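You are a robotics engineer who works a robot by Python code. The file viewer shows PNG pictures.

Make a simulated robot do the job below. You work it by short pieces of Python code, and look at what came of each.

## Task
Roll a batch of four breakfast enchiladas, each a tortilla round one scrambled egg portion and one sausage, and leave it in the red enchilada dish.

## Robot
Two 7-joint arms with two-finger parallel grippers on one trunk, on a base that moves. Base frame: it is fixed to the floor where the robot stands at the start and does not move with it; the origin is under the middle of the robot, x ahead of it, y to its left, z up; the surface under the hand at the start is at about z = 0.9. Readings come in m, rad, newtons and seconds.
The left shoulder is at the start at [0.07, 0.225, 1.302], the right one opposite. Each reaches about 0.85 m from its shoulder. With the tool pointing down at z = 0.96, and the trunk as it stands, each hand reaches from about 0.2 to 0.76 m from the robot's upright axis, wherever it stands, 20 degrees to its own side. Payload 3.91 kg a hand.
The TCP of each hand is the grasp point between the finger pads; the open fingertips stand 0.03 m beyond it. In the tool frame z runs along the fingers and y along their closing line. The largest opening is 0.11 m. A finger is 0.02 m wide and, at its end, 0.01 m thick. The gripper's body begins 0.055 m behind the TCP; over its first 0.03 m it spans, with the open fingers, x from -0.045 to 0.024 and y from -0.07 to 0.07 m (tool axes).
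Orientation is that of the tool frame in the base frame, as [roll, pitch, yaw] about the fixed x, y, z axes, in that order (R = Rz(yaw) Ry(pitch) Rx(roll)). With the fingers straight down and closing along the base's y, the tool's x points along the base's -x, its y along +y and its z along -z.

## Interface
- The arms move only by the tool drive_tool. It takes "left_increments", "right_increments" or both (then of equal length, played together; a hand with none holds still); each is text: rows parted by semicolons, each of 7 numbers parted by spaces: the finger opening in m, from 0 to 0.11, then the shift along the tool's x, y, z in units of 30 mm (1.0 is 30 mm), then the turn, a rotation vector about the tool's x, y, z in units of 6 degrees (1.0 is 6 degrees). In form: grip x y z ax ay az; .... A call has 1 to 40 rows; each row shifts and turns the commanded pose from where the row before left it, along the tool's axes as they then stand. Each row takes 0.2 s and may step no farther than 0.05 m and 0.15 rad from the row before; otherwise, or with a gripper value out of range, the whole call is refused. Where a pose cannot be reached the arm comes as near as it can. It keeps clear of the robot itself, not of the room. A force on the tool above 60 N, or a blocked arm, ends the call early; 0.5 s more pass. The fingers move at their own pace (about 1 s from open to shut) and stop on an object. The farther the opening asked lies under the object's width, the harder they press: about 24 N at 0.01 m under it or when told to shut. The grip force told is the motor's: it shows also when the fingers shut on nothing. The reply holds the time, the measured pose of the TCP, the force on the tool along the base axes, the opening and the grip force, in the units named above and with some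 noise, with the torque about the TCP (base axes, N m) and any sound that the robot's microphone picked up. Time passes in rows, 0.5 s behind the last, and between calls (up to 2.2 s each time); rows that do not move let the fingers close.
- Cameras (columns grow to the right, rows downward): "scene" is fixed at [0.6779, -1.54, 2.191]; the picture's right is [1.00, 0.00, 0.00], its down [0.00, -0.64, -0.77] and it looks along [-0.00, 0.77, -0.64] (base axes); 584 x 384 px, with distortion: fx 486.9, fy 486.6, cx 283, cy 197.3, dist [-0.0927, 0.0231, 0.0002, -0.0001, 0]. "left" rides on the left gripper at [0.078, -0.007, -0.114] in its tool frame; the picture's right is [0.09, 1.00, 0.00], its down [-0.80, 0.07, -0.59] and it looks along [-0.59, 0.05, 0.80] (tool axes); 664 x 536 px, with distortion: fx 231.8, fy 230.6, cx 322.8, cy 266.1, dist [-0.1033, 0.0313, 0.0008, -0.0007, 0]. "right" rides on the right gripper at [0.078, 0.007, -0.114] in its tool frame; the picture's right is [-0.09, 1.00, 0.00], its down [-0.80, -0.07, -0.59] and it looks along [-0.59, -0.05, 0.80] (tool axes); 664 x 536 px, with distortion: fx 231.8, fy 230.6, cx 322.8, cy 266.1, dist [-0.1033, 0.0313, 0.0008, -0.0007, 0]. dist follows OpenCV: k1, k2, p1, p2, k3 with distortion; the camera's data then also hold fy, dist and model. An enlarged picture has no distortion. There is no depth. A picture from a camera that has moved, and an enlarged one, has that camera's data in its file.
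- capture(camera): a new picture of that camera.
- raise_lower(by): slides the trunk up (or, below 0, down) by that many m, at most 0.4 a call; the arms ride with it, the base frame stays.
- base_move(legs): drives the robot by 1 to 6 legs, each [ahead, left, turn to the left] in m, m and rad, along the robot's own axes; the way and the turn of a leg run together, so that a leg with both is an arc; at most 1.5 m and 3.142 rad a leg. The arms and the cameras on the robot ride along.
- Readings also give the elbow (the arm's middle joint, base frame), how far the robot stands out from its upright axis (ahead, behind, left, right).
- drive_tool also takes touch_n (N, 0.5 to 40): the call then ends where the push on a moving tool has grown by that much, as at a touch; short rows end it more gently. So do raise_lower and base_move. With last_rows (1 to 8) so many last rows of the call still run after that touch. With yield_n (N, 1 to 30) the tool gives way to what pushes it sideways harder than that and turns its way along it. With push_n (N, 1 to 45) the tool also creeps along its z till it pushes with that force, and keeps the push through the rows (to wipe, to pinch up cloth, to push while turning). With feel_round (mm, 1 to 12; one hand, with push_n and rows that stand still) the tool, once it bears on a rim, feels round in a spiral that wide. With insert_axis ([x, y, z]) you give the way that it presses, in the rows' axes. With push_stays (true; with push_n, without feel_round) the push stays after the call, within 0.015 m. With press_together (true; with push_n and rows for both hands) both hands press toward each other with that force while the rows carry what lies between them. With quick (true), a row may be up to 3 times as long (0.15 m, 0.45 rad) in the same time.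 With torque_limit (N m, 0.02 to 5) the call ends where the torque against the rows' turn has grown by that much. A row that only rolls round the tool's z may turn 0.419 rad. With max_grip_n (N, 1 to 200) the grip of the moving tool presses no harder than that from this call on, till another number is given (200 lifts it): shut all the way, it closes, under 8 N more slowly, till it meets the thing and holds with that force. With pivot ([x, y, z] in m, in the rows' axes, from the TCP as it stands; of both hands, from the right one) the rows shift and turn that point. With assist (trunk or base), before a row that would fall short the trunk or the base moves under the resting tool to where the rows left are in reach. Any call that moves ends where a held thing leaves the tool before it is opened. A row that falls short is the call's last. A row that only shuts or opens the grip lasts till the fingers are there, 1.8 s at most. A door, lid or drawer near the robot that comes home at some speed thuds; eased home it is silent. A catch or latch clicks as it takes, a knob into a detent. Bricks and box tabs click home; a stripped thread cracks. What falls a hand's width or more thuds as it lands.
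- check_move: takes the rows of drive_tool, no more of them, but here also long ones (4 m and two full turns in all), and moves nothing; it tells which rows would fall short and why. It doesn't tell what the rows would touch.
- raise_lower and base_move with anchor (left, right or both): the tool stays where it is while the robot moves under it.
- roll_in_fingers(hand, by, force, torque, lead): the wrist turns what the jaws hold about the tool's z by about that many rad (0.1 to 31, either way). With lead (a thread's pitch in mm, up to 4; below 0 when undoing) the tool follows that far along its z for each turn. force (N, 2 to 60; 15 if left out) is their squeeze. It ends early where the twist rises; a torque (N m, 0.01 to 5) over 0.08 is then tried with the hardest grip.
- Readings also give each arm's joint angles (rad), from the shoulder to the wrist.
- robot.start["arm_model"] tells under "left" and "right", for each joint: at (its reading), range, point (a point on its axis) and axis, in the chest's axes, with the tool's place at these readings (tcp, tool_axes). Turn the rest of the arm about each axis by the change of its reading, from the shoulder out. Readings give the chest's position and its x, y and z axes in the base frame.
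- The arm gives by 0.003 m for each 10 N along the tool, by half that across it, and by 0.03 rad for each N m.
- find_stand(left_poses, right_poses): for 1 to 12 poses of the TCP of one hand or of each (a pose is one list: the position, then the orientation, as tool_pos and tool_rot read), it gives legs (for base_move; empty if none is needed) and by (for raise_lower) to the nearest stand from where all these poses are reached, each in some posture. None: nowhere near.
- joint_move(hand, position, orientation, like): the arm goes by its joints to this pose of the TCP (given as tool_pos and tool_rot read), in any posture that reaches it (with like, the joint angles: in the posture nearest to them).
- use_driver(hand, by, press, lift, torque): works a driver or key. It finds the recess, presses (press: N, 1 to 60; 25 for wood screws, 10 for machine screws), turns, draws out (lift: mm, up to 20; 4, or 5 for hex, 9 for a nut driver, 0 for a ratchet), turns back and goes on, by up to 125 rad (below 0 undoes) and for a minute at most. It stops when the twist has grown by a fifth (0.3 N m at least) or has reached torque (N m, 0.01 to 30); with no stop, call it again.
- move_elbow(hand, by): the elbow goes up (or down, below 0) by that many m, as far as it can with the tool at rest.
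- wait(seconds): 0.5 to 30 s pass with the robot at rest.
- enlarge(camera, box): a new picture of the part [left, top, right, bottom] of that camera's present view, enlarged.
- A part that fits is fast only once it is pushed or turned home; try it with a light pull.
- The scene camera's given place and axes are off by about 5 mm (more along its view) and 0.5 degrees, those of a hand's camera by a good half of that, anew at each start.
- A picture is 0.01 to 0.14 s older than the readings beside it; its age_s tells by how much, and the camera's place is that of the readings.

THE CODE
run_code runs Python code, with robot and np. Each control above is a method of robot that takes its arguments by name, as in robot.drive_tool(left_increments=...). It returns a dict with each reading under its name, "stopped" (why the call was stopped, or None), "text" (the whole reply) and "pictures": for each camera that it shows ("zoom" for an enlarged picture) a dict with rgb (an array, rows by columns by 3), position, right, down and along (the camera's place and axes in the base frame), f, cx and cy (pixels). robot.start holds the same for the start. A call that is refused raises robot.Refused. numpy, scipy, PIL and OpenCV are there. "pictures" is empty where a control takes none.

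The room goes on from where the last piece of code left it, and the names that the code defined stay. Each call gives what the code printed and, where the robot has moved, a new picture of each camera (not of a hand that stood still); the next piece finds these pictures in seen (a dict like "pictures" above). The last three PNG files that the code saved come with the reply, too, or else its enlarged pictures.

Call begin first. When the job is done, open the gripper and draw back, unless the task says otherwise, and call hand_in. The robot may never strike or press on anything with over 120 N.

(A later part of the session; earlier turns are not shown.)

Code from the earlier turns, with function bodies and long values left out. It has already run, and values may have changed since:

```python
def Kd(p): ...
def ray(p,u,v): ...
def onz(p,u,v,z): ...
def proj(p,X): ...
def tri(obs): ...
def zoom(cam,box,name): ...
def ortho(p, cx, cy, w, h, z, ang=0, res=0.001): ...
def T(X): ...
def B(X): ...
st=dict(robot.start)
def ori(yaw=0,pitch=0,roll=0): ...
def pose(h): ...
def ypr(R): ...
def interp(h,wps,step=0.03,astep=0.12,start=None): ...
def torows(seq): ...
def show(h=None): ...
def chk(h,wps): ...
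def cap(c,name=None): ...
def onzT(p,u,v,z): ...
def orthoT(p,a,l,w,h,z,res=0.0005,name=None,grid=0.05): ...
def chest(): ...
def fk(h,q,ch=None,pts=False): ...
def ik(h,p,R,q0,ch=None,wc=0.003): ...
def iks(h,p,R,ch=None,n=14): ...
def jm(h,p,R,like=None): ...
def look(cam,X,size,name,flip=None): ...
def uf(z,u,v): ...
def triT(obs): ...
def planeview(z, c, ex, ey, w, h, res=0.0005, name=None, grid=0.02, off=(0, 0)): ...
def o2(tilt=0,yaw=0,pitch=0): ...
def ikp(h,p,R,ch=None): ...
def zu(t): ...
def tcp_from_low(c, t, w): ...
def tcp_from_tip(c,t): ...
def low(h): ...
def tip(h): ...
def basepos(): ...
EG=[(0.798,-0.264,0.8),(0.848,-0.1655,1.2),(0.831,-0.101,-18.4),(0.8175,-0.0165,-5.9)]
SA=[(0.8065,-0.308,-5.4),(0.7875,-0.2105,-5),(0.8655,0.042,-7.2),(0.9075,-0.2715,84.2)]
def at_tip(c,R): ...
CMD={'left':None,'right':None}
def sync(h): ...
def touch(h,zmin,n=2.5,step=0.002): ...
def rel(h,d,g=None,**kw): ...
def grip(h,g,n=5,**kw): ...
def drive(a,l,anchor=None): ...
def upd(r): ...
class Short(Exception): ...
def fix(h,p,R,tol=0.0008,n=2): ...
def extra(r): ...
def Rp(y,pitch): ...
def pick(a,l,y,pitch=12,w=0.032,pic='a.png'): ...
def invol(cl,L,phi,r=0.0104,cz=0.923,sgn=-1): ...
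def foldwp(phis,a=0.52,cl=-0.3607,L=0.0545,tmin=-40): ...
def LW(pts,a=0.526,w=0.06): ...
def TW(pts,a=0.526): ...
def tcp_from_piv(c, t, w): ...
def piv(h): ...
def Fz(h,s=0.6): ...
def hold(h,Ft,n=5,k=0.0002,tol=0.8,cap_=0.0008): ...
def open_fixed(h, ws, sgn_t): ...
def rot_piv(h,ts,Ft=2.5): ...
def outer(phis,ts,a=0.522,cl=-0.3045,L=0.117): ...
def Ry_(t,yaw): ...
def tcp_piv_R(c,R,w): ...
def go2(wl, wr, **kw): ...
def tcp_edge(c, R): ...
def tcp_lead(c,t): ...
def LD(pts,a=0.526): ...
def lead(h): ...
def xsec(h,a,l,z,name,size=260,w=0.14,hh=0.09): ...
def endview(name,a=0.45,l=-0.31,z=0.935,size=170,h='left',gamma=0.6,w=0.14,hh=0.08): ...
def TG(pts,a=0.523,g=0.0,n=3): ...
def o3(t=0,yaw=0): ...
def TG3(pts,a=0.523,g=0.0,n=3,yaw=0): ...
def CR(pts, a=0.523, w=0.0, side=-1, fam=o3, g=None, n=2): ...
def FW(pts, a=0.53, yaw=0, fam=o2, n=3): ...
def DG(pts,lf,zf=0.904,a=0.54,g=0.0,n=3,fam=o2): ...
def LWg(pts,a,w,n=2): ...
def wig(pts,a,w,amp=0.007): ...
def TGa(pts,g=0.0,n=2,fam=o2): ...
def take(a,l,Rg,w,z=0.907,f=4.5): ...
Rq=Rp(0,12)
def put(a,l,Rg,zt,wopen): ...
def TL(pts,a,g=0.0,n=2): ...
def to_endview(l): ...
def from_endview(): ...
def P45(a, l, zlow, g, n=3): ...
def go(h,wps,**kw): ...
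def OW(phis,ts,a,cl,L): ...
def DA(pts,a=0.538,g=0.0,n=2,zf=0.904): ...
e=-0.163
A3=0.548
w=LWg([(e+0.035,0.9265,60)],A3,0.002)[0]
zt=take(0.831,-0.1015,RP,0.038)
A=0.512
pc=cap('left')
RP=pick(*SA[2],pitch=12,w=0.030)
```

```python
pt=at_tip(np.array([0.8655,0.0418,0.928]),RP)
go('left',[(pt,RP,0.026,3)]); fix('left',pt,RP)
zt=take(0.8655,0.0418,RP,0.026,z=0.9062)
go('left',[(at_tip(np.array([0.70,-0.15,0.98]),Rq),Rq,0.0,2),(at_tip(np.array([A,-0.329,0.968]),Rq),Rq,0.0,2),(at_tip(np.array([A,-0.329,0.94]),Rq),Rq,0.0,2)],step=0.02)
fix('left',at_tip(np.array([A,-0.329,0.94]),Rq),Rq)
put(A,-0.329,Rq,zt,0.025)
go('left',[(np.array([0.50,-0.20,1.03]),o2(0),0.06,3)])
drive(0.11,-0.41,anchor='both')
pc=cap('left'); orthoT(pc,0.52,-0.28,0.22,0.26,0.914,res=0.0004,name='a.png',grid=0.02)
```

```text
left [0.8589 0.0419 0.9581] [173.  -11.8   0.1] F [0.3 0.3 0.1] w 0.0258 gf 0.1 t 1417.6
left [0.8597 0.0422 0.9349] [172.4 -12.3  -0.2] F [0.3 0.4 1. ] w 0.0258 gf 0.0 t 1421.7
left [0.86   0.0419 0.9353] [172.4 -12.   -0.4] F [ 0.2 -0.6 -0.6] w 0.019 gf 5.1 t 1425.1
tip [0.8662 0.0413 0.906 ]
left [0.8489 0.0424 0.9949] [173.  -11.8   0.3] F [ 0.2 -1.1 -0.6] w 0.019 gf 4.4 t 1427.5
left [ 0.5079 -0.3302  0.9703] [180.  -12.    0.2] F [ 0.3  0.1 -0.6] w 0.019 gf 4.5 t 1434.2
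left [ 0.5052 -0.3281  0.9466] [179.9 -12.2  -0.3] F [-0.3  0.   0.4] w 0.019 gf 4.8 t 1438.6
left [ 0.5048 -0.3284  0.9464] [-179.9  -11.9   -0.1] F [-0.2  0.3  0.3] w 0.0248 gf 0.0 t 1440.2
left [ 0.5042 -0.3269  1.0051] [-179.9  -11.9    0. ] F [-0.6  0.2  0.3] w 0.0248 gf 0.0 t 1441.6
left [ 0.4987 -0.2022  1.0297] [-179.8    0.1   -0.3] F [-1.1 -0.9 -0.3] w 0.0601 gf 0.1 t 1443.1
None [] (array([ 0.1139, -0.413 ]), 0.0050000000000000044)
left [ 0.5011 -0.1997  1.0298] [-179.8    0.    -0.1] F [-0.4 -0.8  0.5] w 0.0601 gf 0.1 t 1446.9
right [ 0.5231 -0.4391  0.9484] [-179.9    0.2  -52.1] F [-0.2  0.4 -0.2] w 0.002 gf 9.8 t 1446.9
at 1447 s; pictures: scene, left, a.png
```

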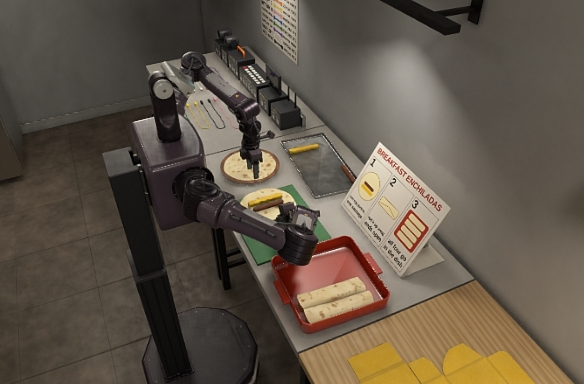

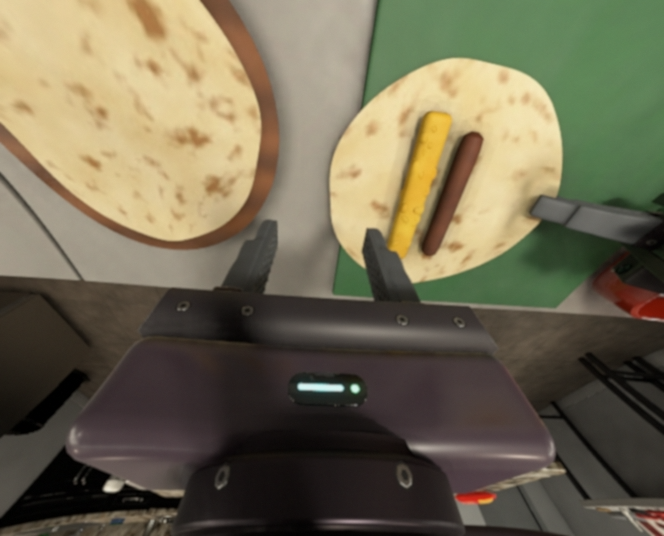

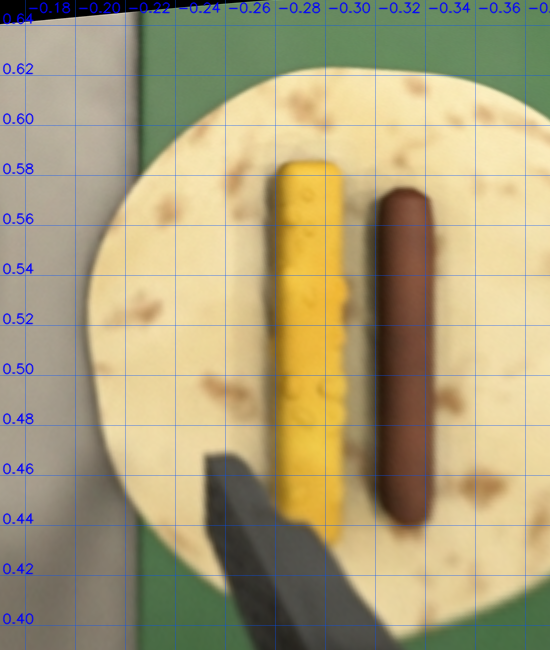

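```python
def lip_start(e,A):
    go('left',[(np.array([A,-0.16,1.01]),o2(-35),0.06,3)]+LWg([(e+0.014,0.93,-40),(e+0.011,0.912,-40)],A,0.06),step=0.02)
    w=LWg([(e+0.011,0.912,-40)],A,0.06)[0]; fix('left',w[0],w[1])
    touch('left',w[0][2]-0.011,n=2,step=0.001)
    z0=low('left')[2]+0.0008; print(z0); CMD['left']=None
    go('left',LWg([(e+0.006,z0,-40),(e-0.004,z0,-40),(e-0.007,z0+0.003,-42),(e-0.009,0.915,-48),(e-0.011,0.922,-55)],A,0.06),step=0.002,astep=0.05,touch_n=3)
    look('left',np.array([A,e-0.01,0.92]),110,'a.png')
e=-0.2055; A=0.514
lip_start(e,A)
go('left',LWg([(e-0.015,0.930,-58),(e-0.020,0.936,-58),(e-0.027,0.939,-58)],A,0.06),step=0.002,astep=0.05,touch_n=3)
look('left',np.array([A,e-0.025,0.93]),110,'b.png'); look('right',np.array([A,e-0.025,0.935]),90,'c.png')
```

```text
left [ 0.5137 -0.2     0.9536] [180.   -0.3  40. ] F [-0.4  0.1  0.3] w 0.0601 gf 0.0 t 1450.6
touch: stopped in row 8 ( []
left [ 0.5166 -0.1979  0.9495] [179.9   0.1  40. ] F [ 0.4  0.2 -0.3] w 0.0601 gf 0.1 t 1456.1
0.908005003654824
left [ 0.5143 -0.2082  0.9642] [180.   -0.3  55.2] F [0.  0.1 0.1] w 0.0601 gf 0.0 t 1460.7
left [ 0.5145 -0.2257  0.9798] [-179.9   -0.2   58. ] F [-0.1 -0.6  0. ] w 0.0601 gf 0.1 t 1463.4
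at 1463 s; pictures: scene, left, a.png, b.png, c.png
```

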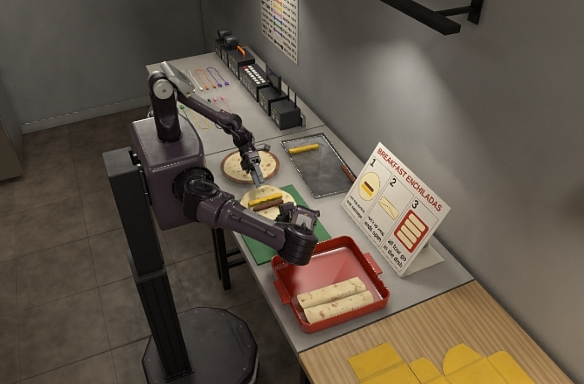

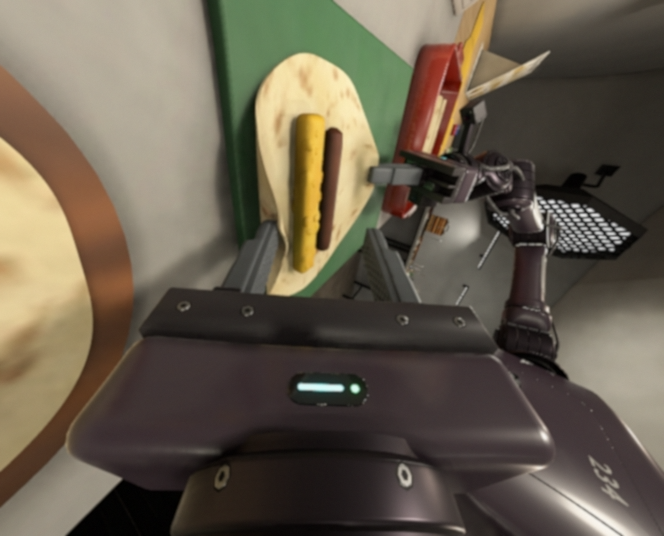

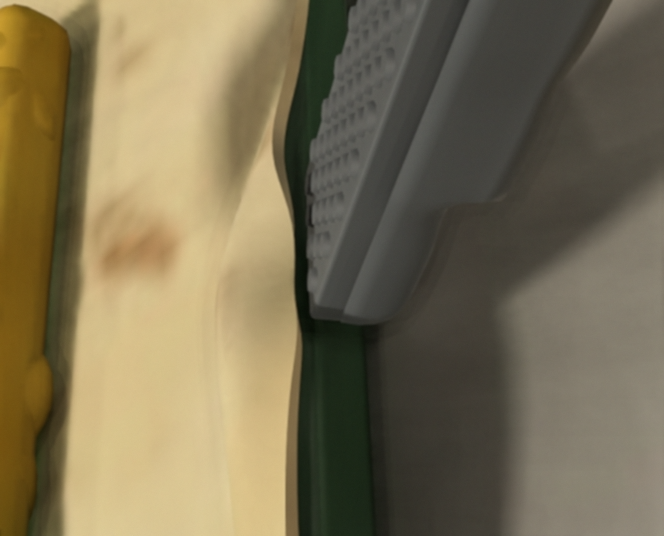

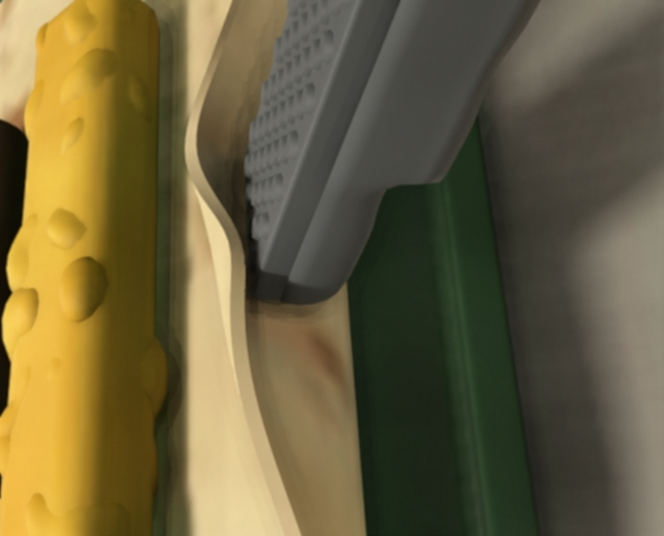

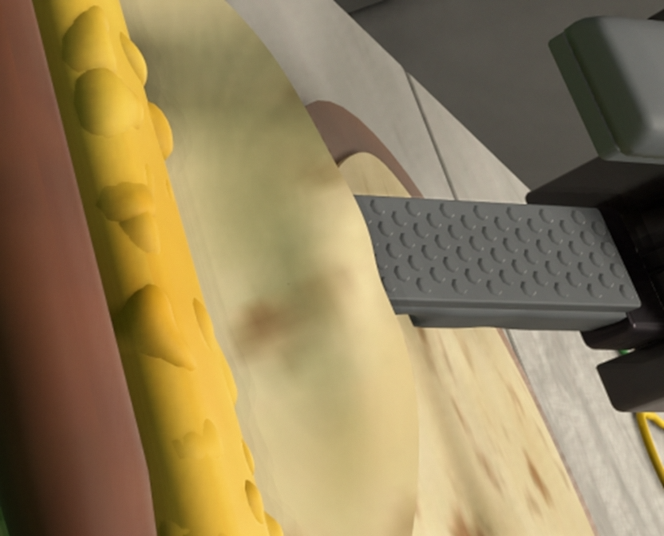

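```python
go('left',LWg([(e-0.036,0.939,-58),(e-0.043,0.937,-58)],A,0.06),step=0.002,touch_n=3)
look('left',np.array([A,e-0.035,0.93]),120,'a.png')
go('left',LWg([(e-0.048,0.934,-59)],A,0.06),step=0.002,touch_n=3)
look('left',np.array([A,e-0.035,0.925]),120,'b.png'); look('right',np.array([A,e-0.035,0.93]),100,'c.png')
```

```text
left [ 0.5131 -0.2412  0.98  ] [-179.9   -0.1   58. ] F [-0.1  0.7  0.3] w 0.0601 gf 0.0 t 1465.5
left [ 0.5133 -0.245   0.9748] [-179.9   -0.1   59.2] F [-0.2  0.6  0.2] w 0.0597 gf 0.0 t 1466.5
at 1466 s; pictures: scene, left, a.png, b.png, c.png
```

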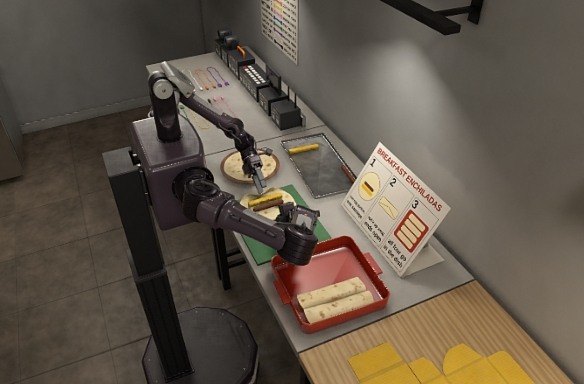

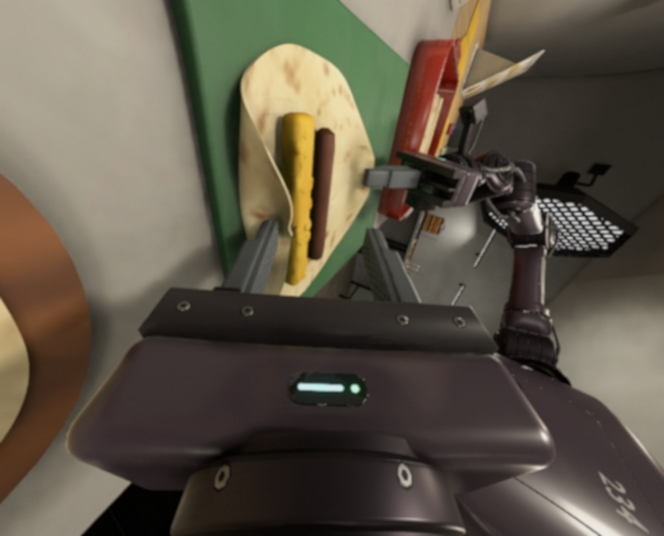

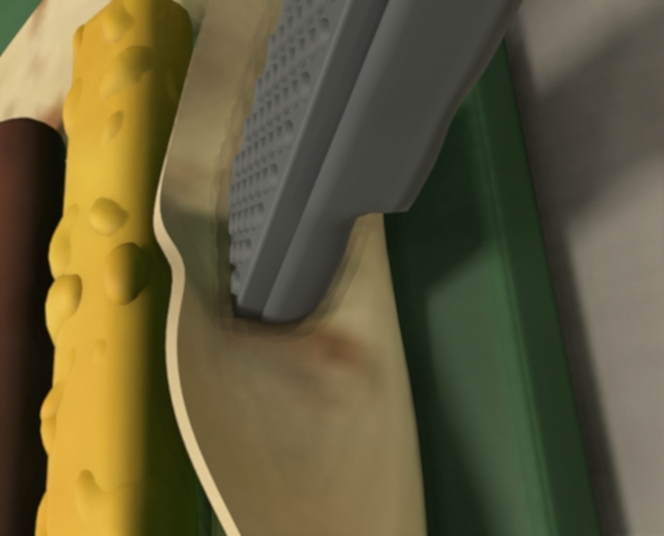

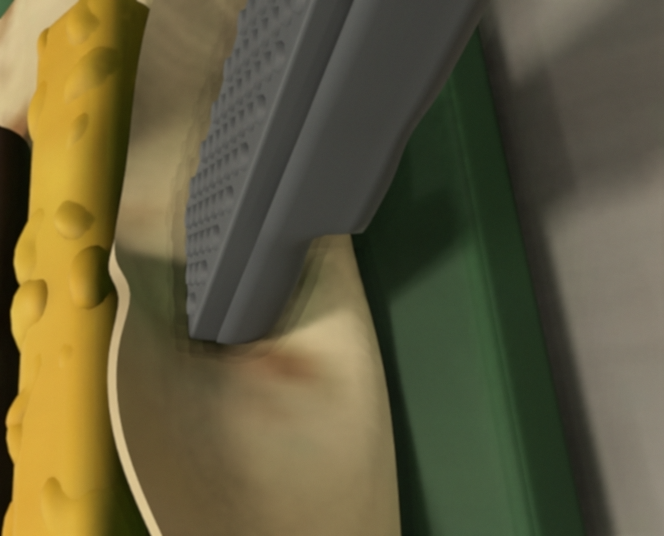

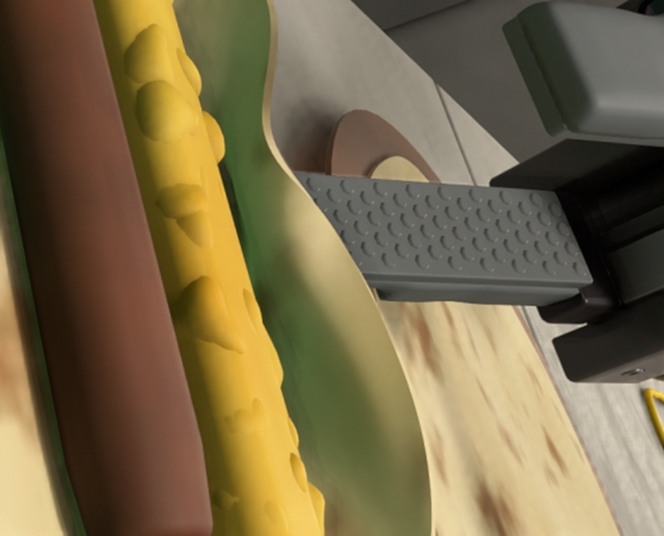

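```python
go('left',LWg([(-0.2565,0.9305,-45)],A,0.075)+LWg([(-0.259,0.9257,-25)],A,0.075),step=0.002,astep=0.05,touch_n=3)
print(low('left'))
look('left',np.array([A,-0.245,0.92]),130,'a.png')
go('left',LWg([(-0.257,0.933,-30),(-0.245,0.947,-35),(-0.225,0.955,-35)],A,0.075),step=0.004)
look('right',np.array([A,-0.24,0.93]),110,'b.png')
go('left',[(np.array([0.495,-0.235,1.03]),o2(0),0.06,2)])
pc=cap('left'); orthoT(pc,0.52,-0.28,0.20,0.24,0.925,res=0.0003,name='c.png',grid=0.02)
```

```text
left [ 0.5138 -0.283   0.9676] [-179.7   -0.2   25.3] F [-0.3  0.3  0.3] w 0.0747 gf 0.1 t 1471.0
[ 0.5138 -0.2621  0.9245]
left [ 0.5141 -0.2403  1.0014] [-179.7   -0.3   34.9] F [ 0.1 -0.3 -0.3] w 0.0747 gf 0.0 t 1474.5
left [ 0.4943 -0.2362  1.0299] [-179.5   -0.1    0.1] F [-0.4 -0.5  0. ] w 0.0598 gf 0.1 t 1477.0
at 1477 s; pictures: scene, left, a.png, b.png, c.png
```

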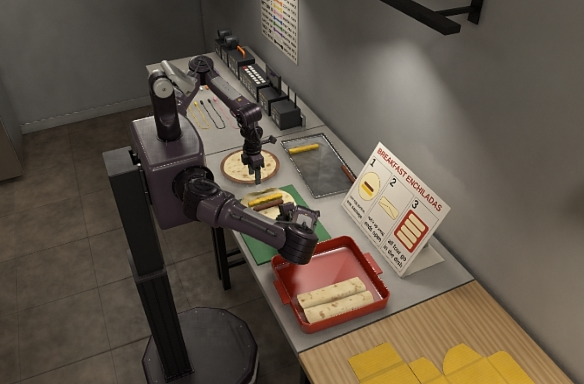

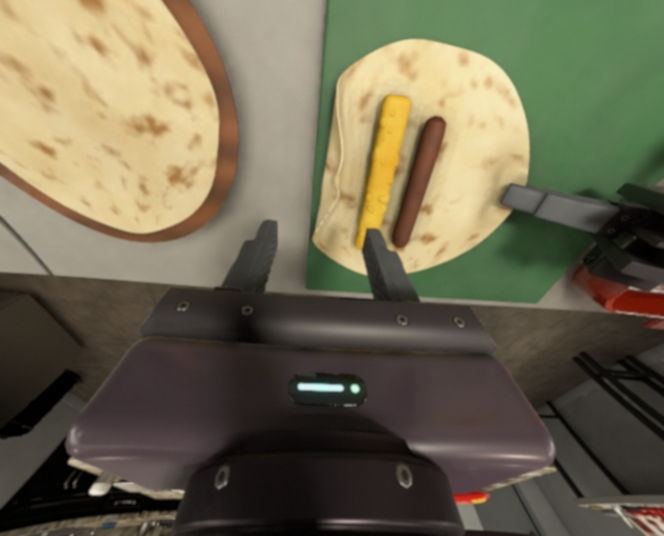

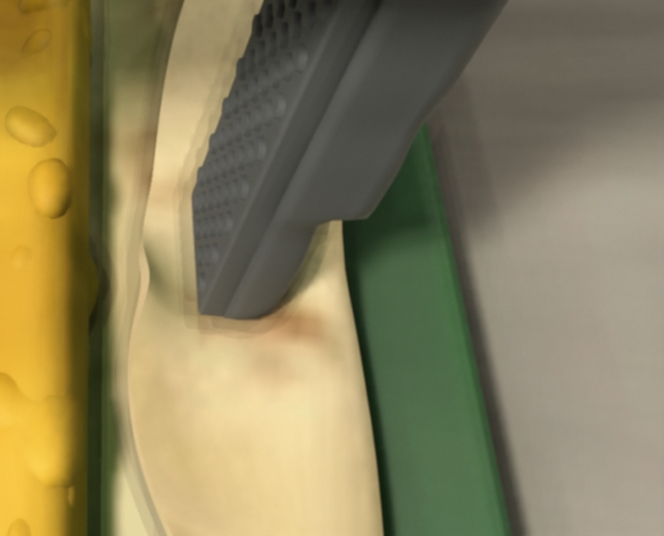

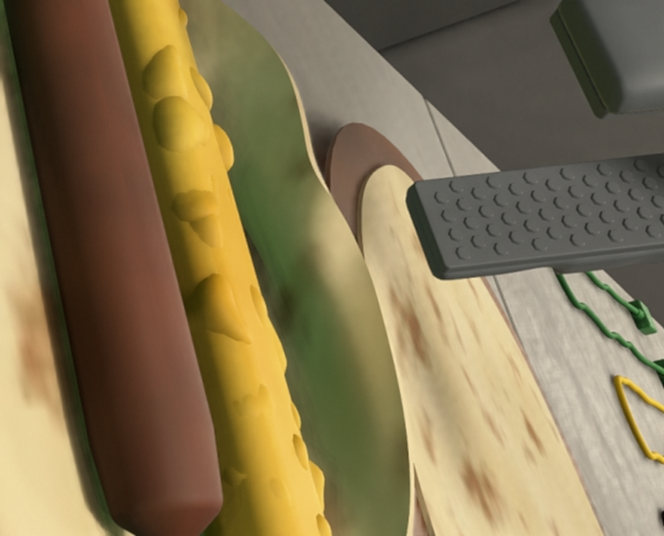

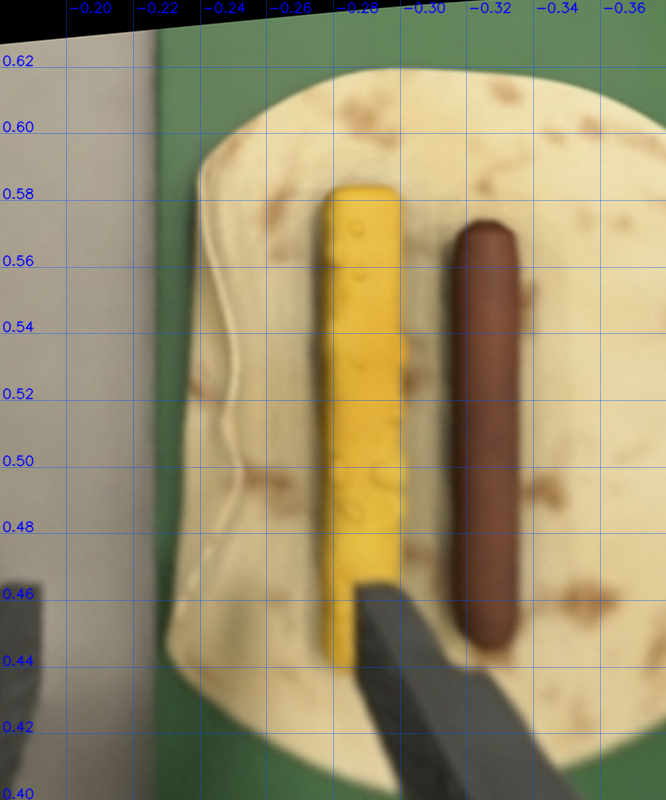

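```python
A=0.511
go('left',TL([(-0.335,0.985,0)],A,n=7)+TL([(-0.353,0.96,0),(-0.353,0.922,0)],A),step=0.015)
w=TL([(-0.353,0.9185,0)],A)[0]; go('left',[w]); fix('left',w[0],w[1])
go('left',TL([(-0.304,0.9185,0)],A),step=0.003,touch_n=4)
go('left',TL([(-0.310,0.92,0),(-0.31,0.98,0)],A)+[(np.array([0.49,-0.245,1.03]),o2(0),0.09,2)],step=0.015)
pc=cap('left'); orthoT(pc,0.52,-0.28,0.20,0.24,0.925,res=0.0003,name='c.png',grid=0.02)
print(tip('right'))
```

```text
left [ 0.5116 -0.3545  0.9523] [180.   -0.   -0.1] F [-0.   0.2 -0.3] w 0.0 gf 19.3 t 1480.5
left [ 0.51   -0.3551  0.9488] [180.   -0.   -0.1] F [ 0.2  0.  -0.9] w 0.0 gf 18.7 t 1481.2
left [ 0.5117 -0.3024  0.9488] [180.  -0.  -0.] F [-0.  -0.8 -0.2] w 0.0 gf 18.9 t 1487.3
left [ 0.4891 -0.2431  1.0305] [-179.9   -0.1    0.1] F [0.4 0.7 0.8] w 0.09 gf 0.2 t 1490.3
[ 0.524  -0.4166  0.9311]
at 1490 s; pictures: scene, left, c.png
```

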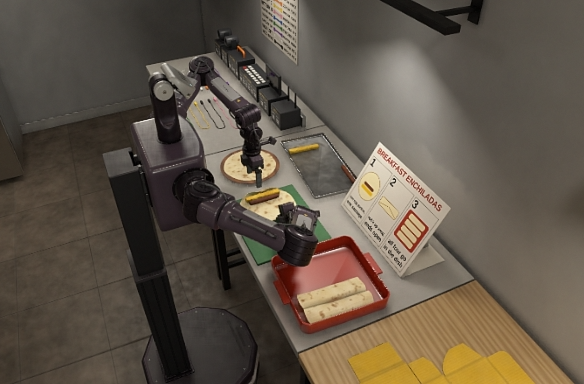

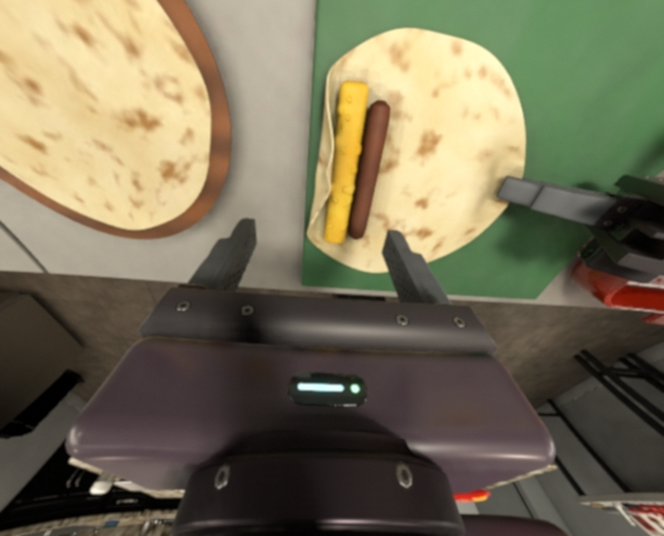

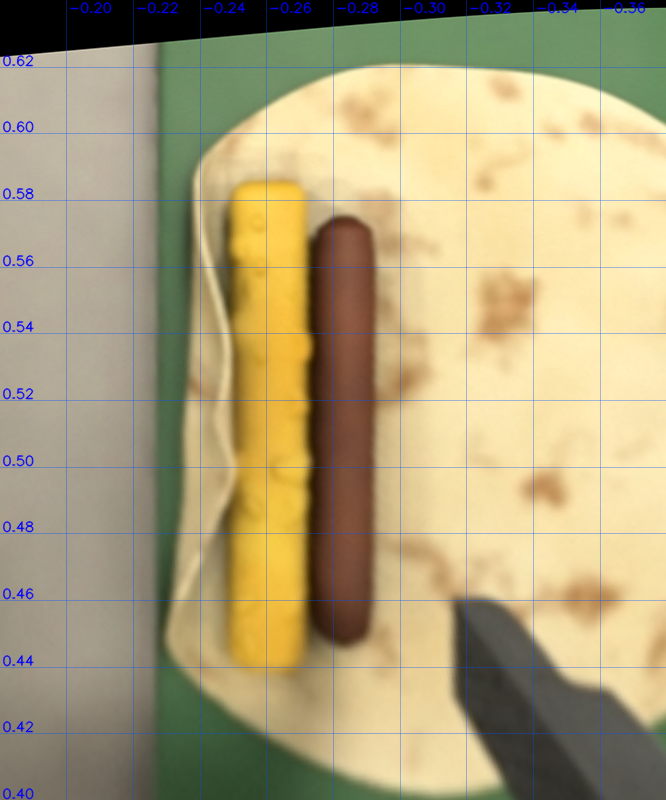

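```python
go('left',TL([(-0.31,0.985,0)],A,n=7)+TL([(-0.31,0.92,0)],A),step=0.015,quiet=True)
go('left',TL([(-0.300,0.9185,0)],A),step=0.002,touch_n=4)
go('left',TL([(-0.310,0.92,0),(-0.31,0.98,0)],A)+[(np.array([0.49,-0.245,1.03]),o2(0),0.09,2)],step=0.015,quiet=True)
CMD['right']=None
go('right',TL([(-0.427,0.929,52)],0.523),step=0.002)
pc=cap('left'); orthoT(pc,0.52,-0.29,0.16,0.22,0.925,res=0.0003,name='c.png',grid=0.02)
print(tip('right'))
go('left',[(np.array([0.52,-0.08,1.07]),o2(0),0.11,2)])
drive(0.09,-0.12,anchor='right')
go('left',[(np.array([0.45,0.20,1.0]),o2(-30),0.11,2)])
```

```text
left [ 0.5115 -0.2989  0.9504] [-179.9    0.1    0. ] F [-0.  -0.5 -0.9] w 0.0 gf 18.9 t 1494.6
right [ 0.5243 -0.4517  0.9465] [179.8  -0.3 -51.8] F [-0.2  0.2  0.5] w 0.002 gf 9.7 t 1500.4
[ 0.5245 -0.4281  0.928 ]
left [ 0.5206 -0.0797  1.0714] [-179.9    0.1    0.3] F [ 0.4 -0.3 -0.2] w 0.1096 gf 0.0 t 1502.6
None [] (array([ 0.0875, -0.1235]), 0.0)
left [0.4972 0.2104 1.0703] [180.    0.1   0.3] F [-0.3  0.6  0.2] w 0.1096 gf 0.1 t 1508.9
right [ 0.5236 -0.4545  0.9468] [179.8  -0.3 -51.8] F [0.8 0.1 0. ] w 0.002 gf 9.8 t 1508.9
left [0.4495 0.2018 1.0003] [179.8  -0.3  29.8] F [0.9 0.4 0. ] w 0.1096 gf 0.1 t 1511.7
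at 1512 s; pictures: scene, right, left, c.png
```

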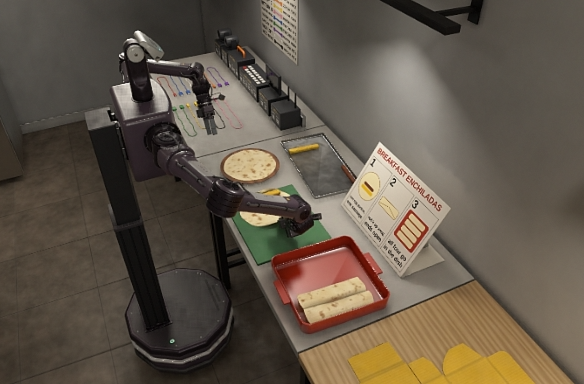

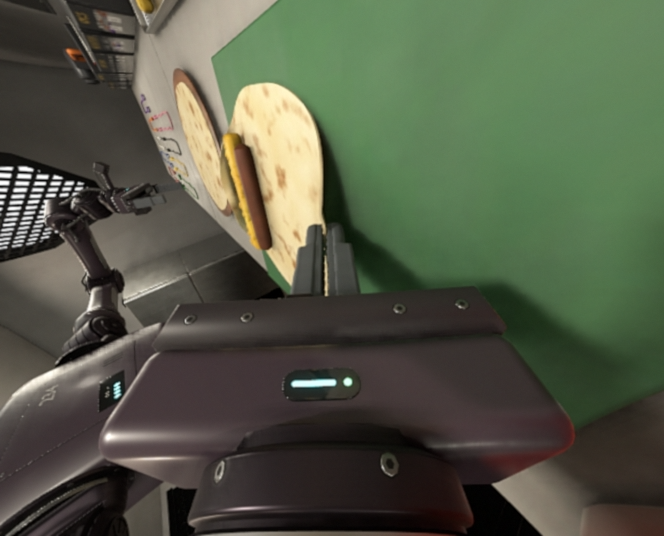

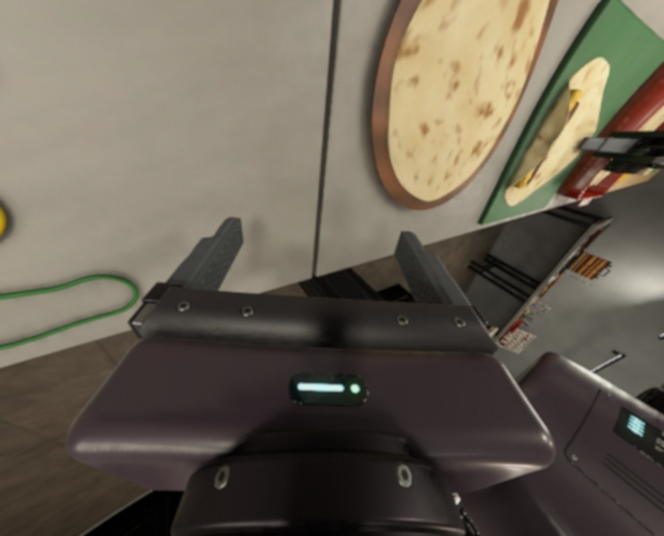

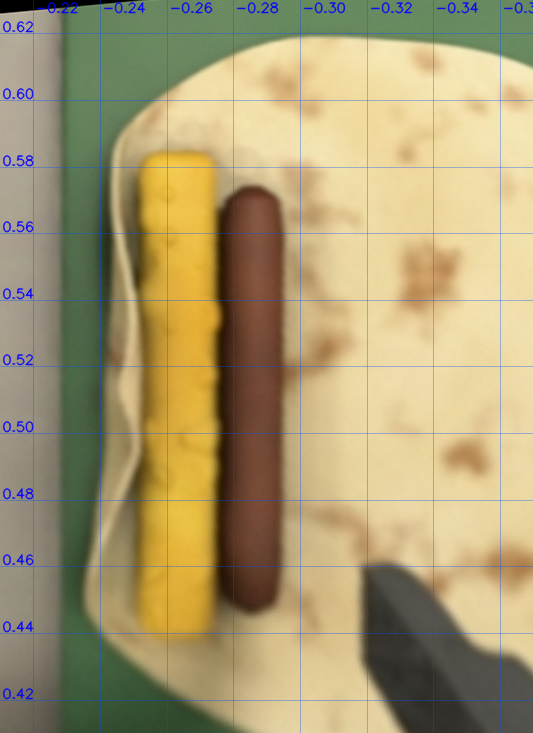

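```python
cl=-0.288; Lw=0.141; A=0.523
Wo=OW([15,30,45,60,75,90,105,120,135,150],[52,50,44,30,15,0,-12,-22,-28,-28],A,cl,Lw)+TL([(cl+Lw-0.037,0.966,-28),(cl+Lw-0.031,0.955,-28)],A)
c=chk('right',Wo+TL([(-0.165,0.95,-28),(-0.135,0.985,-20)],A))
go('right',Wo[:6],step=0.01,astep=0.08)
look('left',np.array([0.51,-0.27,0.94]),110,'a.png')
go('right',Wo[6:10],step=0.008,astep=0.08)
look('left',np.array([0.50,-0.26,0.93]),110,'b.png')
go('right',Wo[10:],step=0.003)
pc=cap('right'); orthoT(pc,0.53,-0.25,0.16,0.24,0.925,res=0.0004,name='c.png',grid=0.02)
```

```text
every row is in reach
right [ 0.5213 -0.2982  1.0767] [179.9  -0.1  -0. ] F [-0.5  1.6  0.4] w 0.002 gf 9.9 t 1518.5
right [ 0.5222 -0.1807  1.0162] [179.9   0.1  27.8] F [ 0.8  0.2 -1.1] w 0.002 gf 9.2 t 1524.2
right [ 0.5237 -0.1647  0.9833] [179.9   0.1  27.9] F [ 0.1  0.6 -0.1] w 0.002 gf 9.6 t 1527.5
at 1528 s; pictures: scene, right, a.png, b.png, c.png
```

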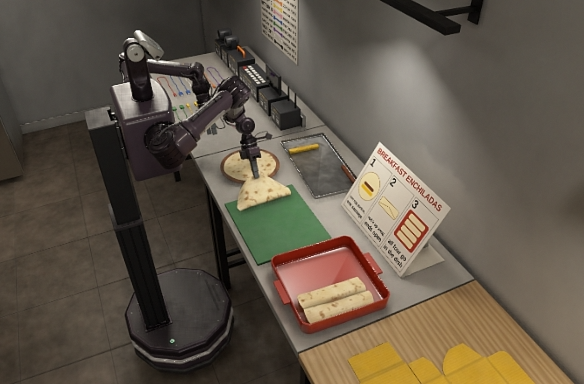

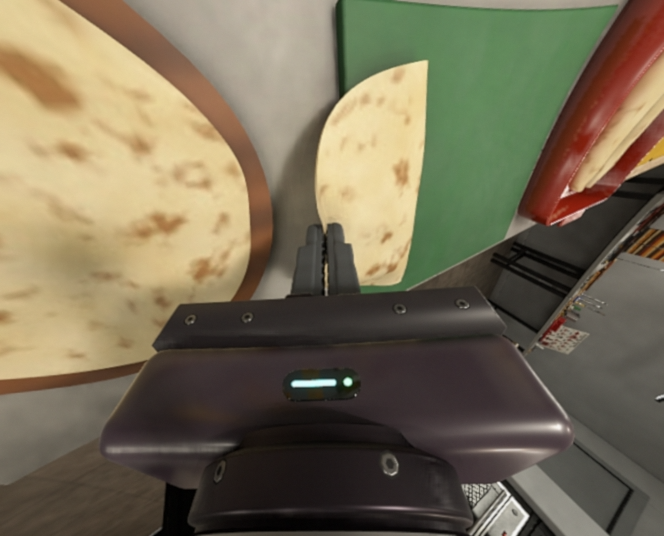

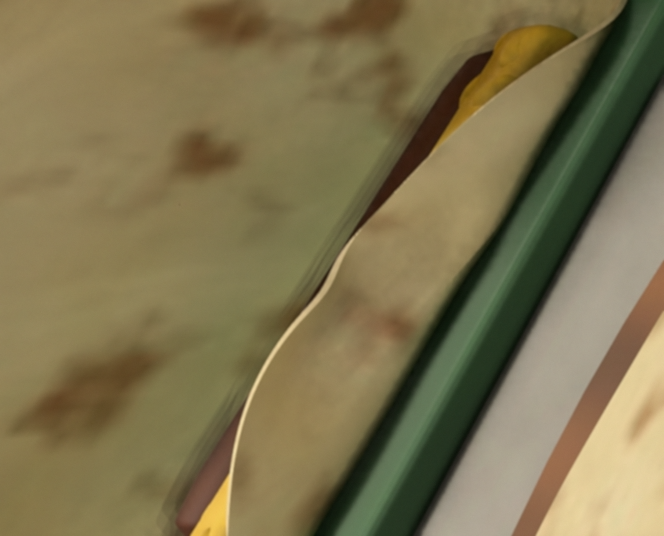

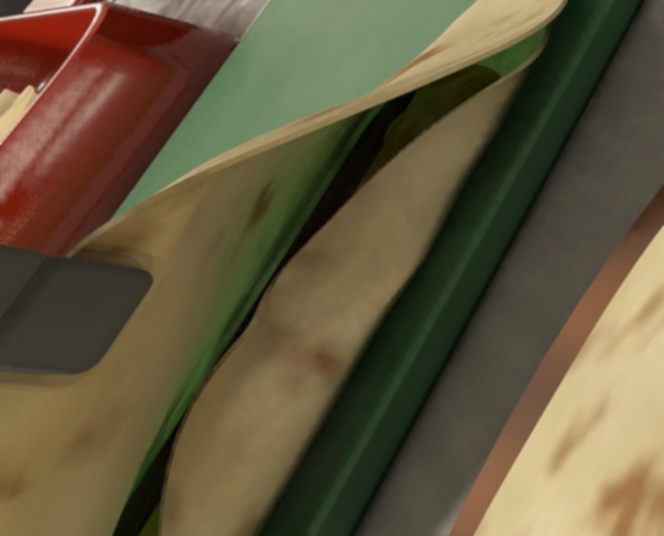

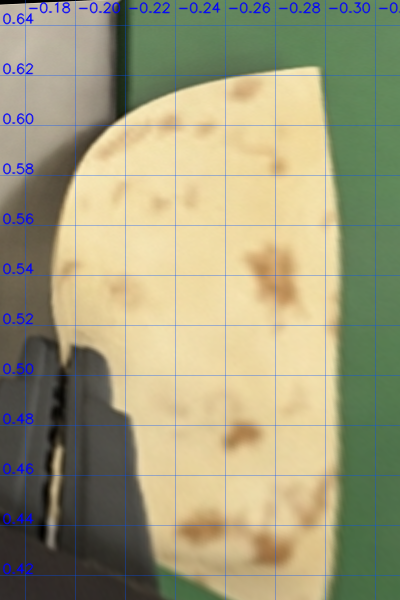

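```python
go('right',TL([(-0.171,0.953,-28),(-0.170,0.947,-28)],A),step=0.002)
pc=cap('right'); orthoT(pc,0.53,-0.25,0.16,0.24,0.925,res=0.0005,name='b.png',grid=0.02)
w=TL([(-0.170,0.947,-28)],A)[0]
go('right',[(w[0],w[1],0.012,4)]+TL([(-0.164,0.951,-28),(-0.155,0.963,-26),(-0.145,0.985,-20)],A,g=0.03,n=3),step=0.006,max_grip_n=200)
go('right',[(np.array([0.49,-0.26,1.05]),o2(0),0.08,2)])
pc=cap('right'); orthoT(pc,0.52,-0.24,0.18,0.26,0.925,res=0.0005,name='c.png',grid=0.02)
def to_clampstand(l):
    go('left',[(np.array([0.52,0.13,1.07]),o2(0),0.06,2)],quiet=True)
    go('right',[(np.array([0.56,-0.24,1.06]),o2(0),0.08,2)],quiet=True)
    drive(-0.03,-0.31)
    pr=np.array([0.52,-0.36,1.05])
    go('right',[(pr,o2(0),0.08,2)]+[(pr,ori(y),0.08,1) for y in [135,90,45,0]],astep=0.14)
    to_endview(l)
    print(st['left_joint angles'])
to_clampstand(-0.262)
endview('a.png',0.512,-0.25,0.93,size=150,w=0.16,hh=0.08)
```

```text
right [ 0.5225 -0.1564  0.9744] [179.9   0.1  27.8] F [-1.2  0.8 -0.1] w 0.002 gf 9.9 t 1529.5
right [ 0.5221 -0.1356  1.0128] [-179.9   -0.1   20. ] F [-0.8  0.7  0.1] w 0.0301 gf 0.0 t 1533.3
right [ 0.4896 -0.2612  1.0493] [-179.9    0.1    0.1] F [-0.2  0.8  0.5] w 0.0796 gf 0.1 t 1535.5
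None [] (array([-0.0257, -0.3088]), 0.0040000000000000036)
left [ 0.4022 -0.0538  1.07  ] [179.7  -0.2  -0. ] F [0.2 0.7 0.1] w 0.0605 gf 0.1 t 1540.3
right [ 0.4415 -0.4292  1.0609] [179.9   0.1   0.1] F [ 0.3 -0.3 -0.1] w 0.0796 gf 0.1 t 1540.3
right [ 0.5205 -0.3611  1.0508] [-0.1 -0.1  0.1] F [ 0.4 -0.1 -0.1] w 0.0796 gf 0.0 t 1546.8
left [ 0.3527 -0.2638  0.9461] [-6.1 57.9  0.2] F [0.4 0.  0.2] w 0.1098 gf 0.0 t 1556.7
[1.445, 0.387, -2.353, 2.215, -0.164, -1.578, 2.391]
at 1557 s; pictures: scene, right, left, b.png, c.png, a.png
```

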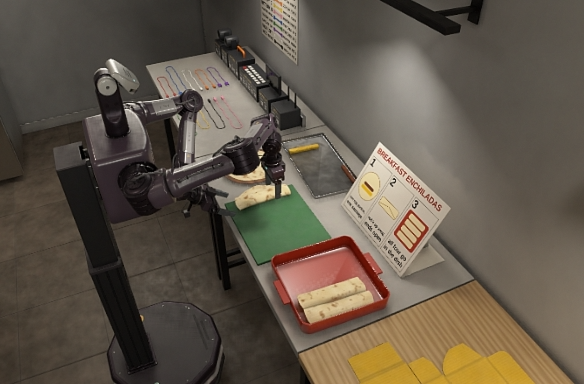

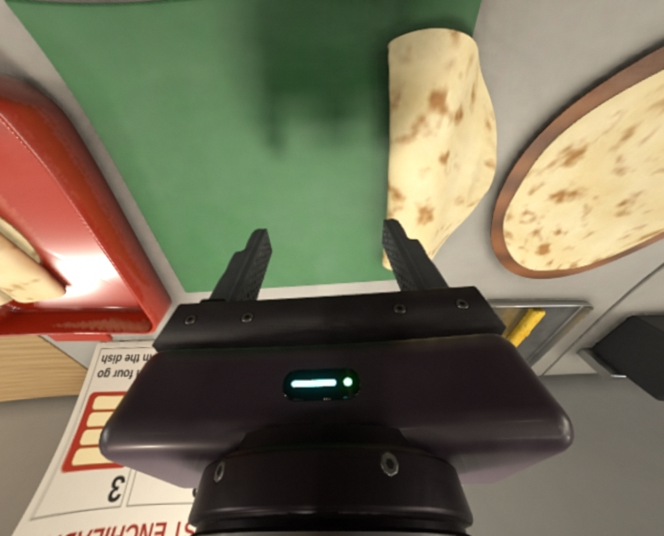

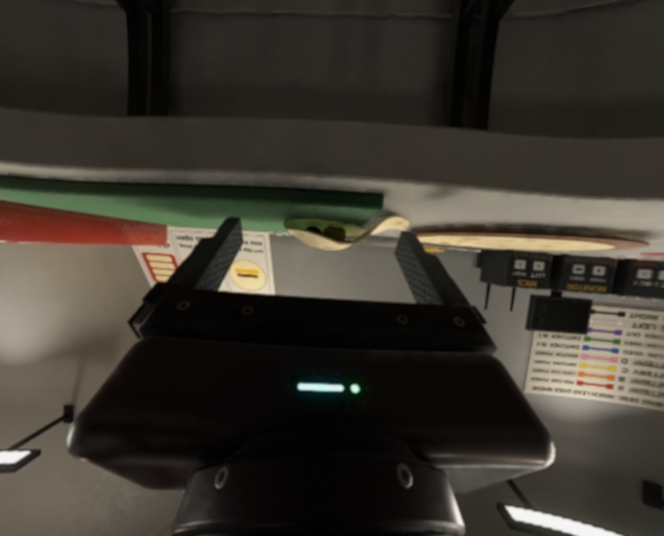

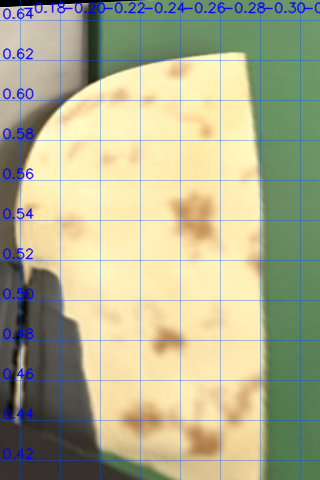

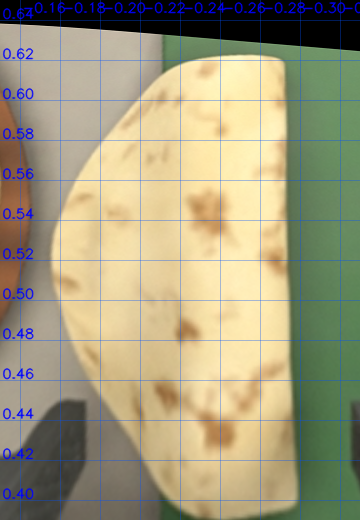

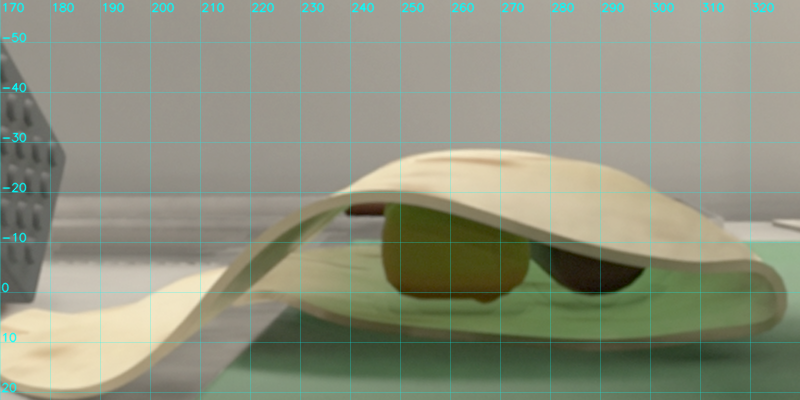

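```python
pl,Rl=CMD['left']
go('left',[(pl+np.array([0,0.032,-0.004]),Rl,0.11,4)])
endview('a.png',0.512,-0.23,0.925,size=110,w=0.12,hh=0.06)
look('left',np.array([0.50,-0.228,0.922]),60,'b.png')
```

```text
left [ 0.3538 -0.2313  0.9395] [-6.3 57.8  0.2] F [ 0.1 -0.3  0.8] w 0.1098 gf 0.2 t 1557.8
at 1558 s; pictures: scene, left, a.png, b.png
```

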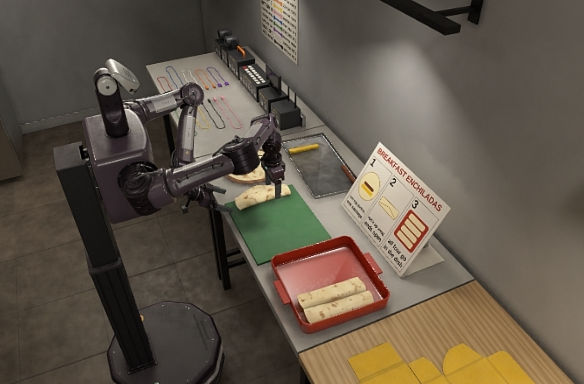

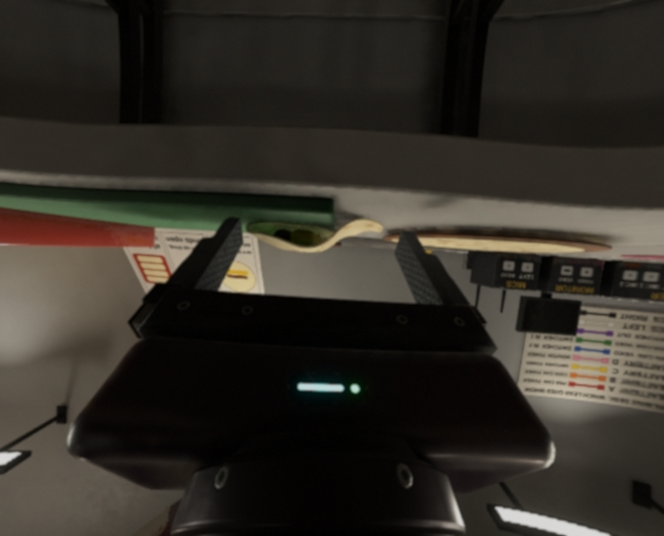

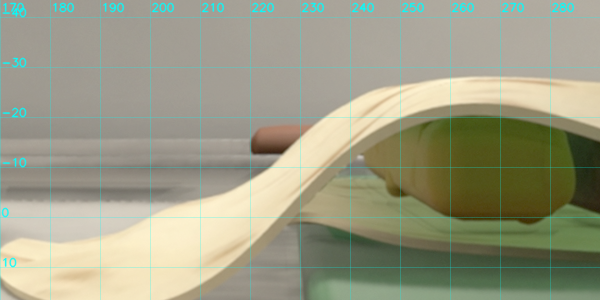

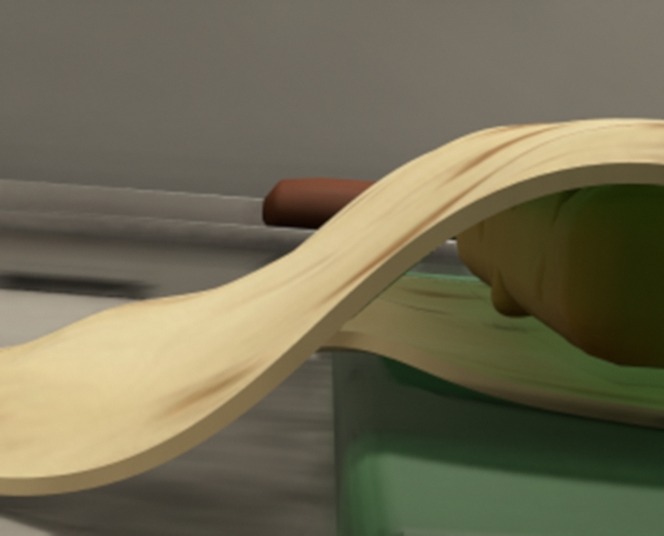

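```python
A=0.512
go('right',CR([(-0.29,0.99,10)],a=A,n=7)+CR([(-0.257,0.97,10),(-0.257,0.946,10)],a=A,n=3),step=0.015)
w=CR([(-0.257,0.946,10)],a=A)[0]; fix('right',w[0],w[1])
touch('right',w[0][2]-0.012,n=2,step=0.001)
CMD['right']=None
pp,RR=pose('right')
go('right',[(pp+np.array([0,-0.017,0]),RR,0.0,3)],step=0.002,push_n=2.5)
endview('a.png',0.512,-0.25,0.93,size=150,w=0.16,hh=0.08)
```

```text
right [ 0.513  -0.2521  0.9788] [ 0.1 -0.1  9.9] F [1.3 0.6 0.1] w 0.0 gf 18.0 t 1561.2
touch: stopped in row 12  []
right [ 0.51   -0.253   0.9676] [ 0.2 -0.1  9.9] F [-0.1 -0.6  0.7] w 0.0 gf 17.7 t 1567.6
right [ 0.5106 -0.2713  0.9663] [ 0.1 -0.1  9.9] F [0.3 0.6 0.9] w 0.0 gf 17.6 t 1570.3
at 1570 s; pictures: scene, right, a.png
```

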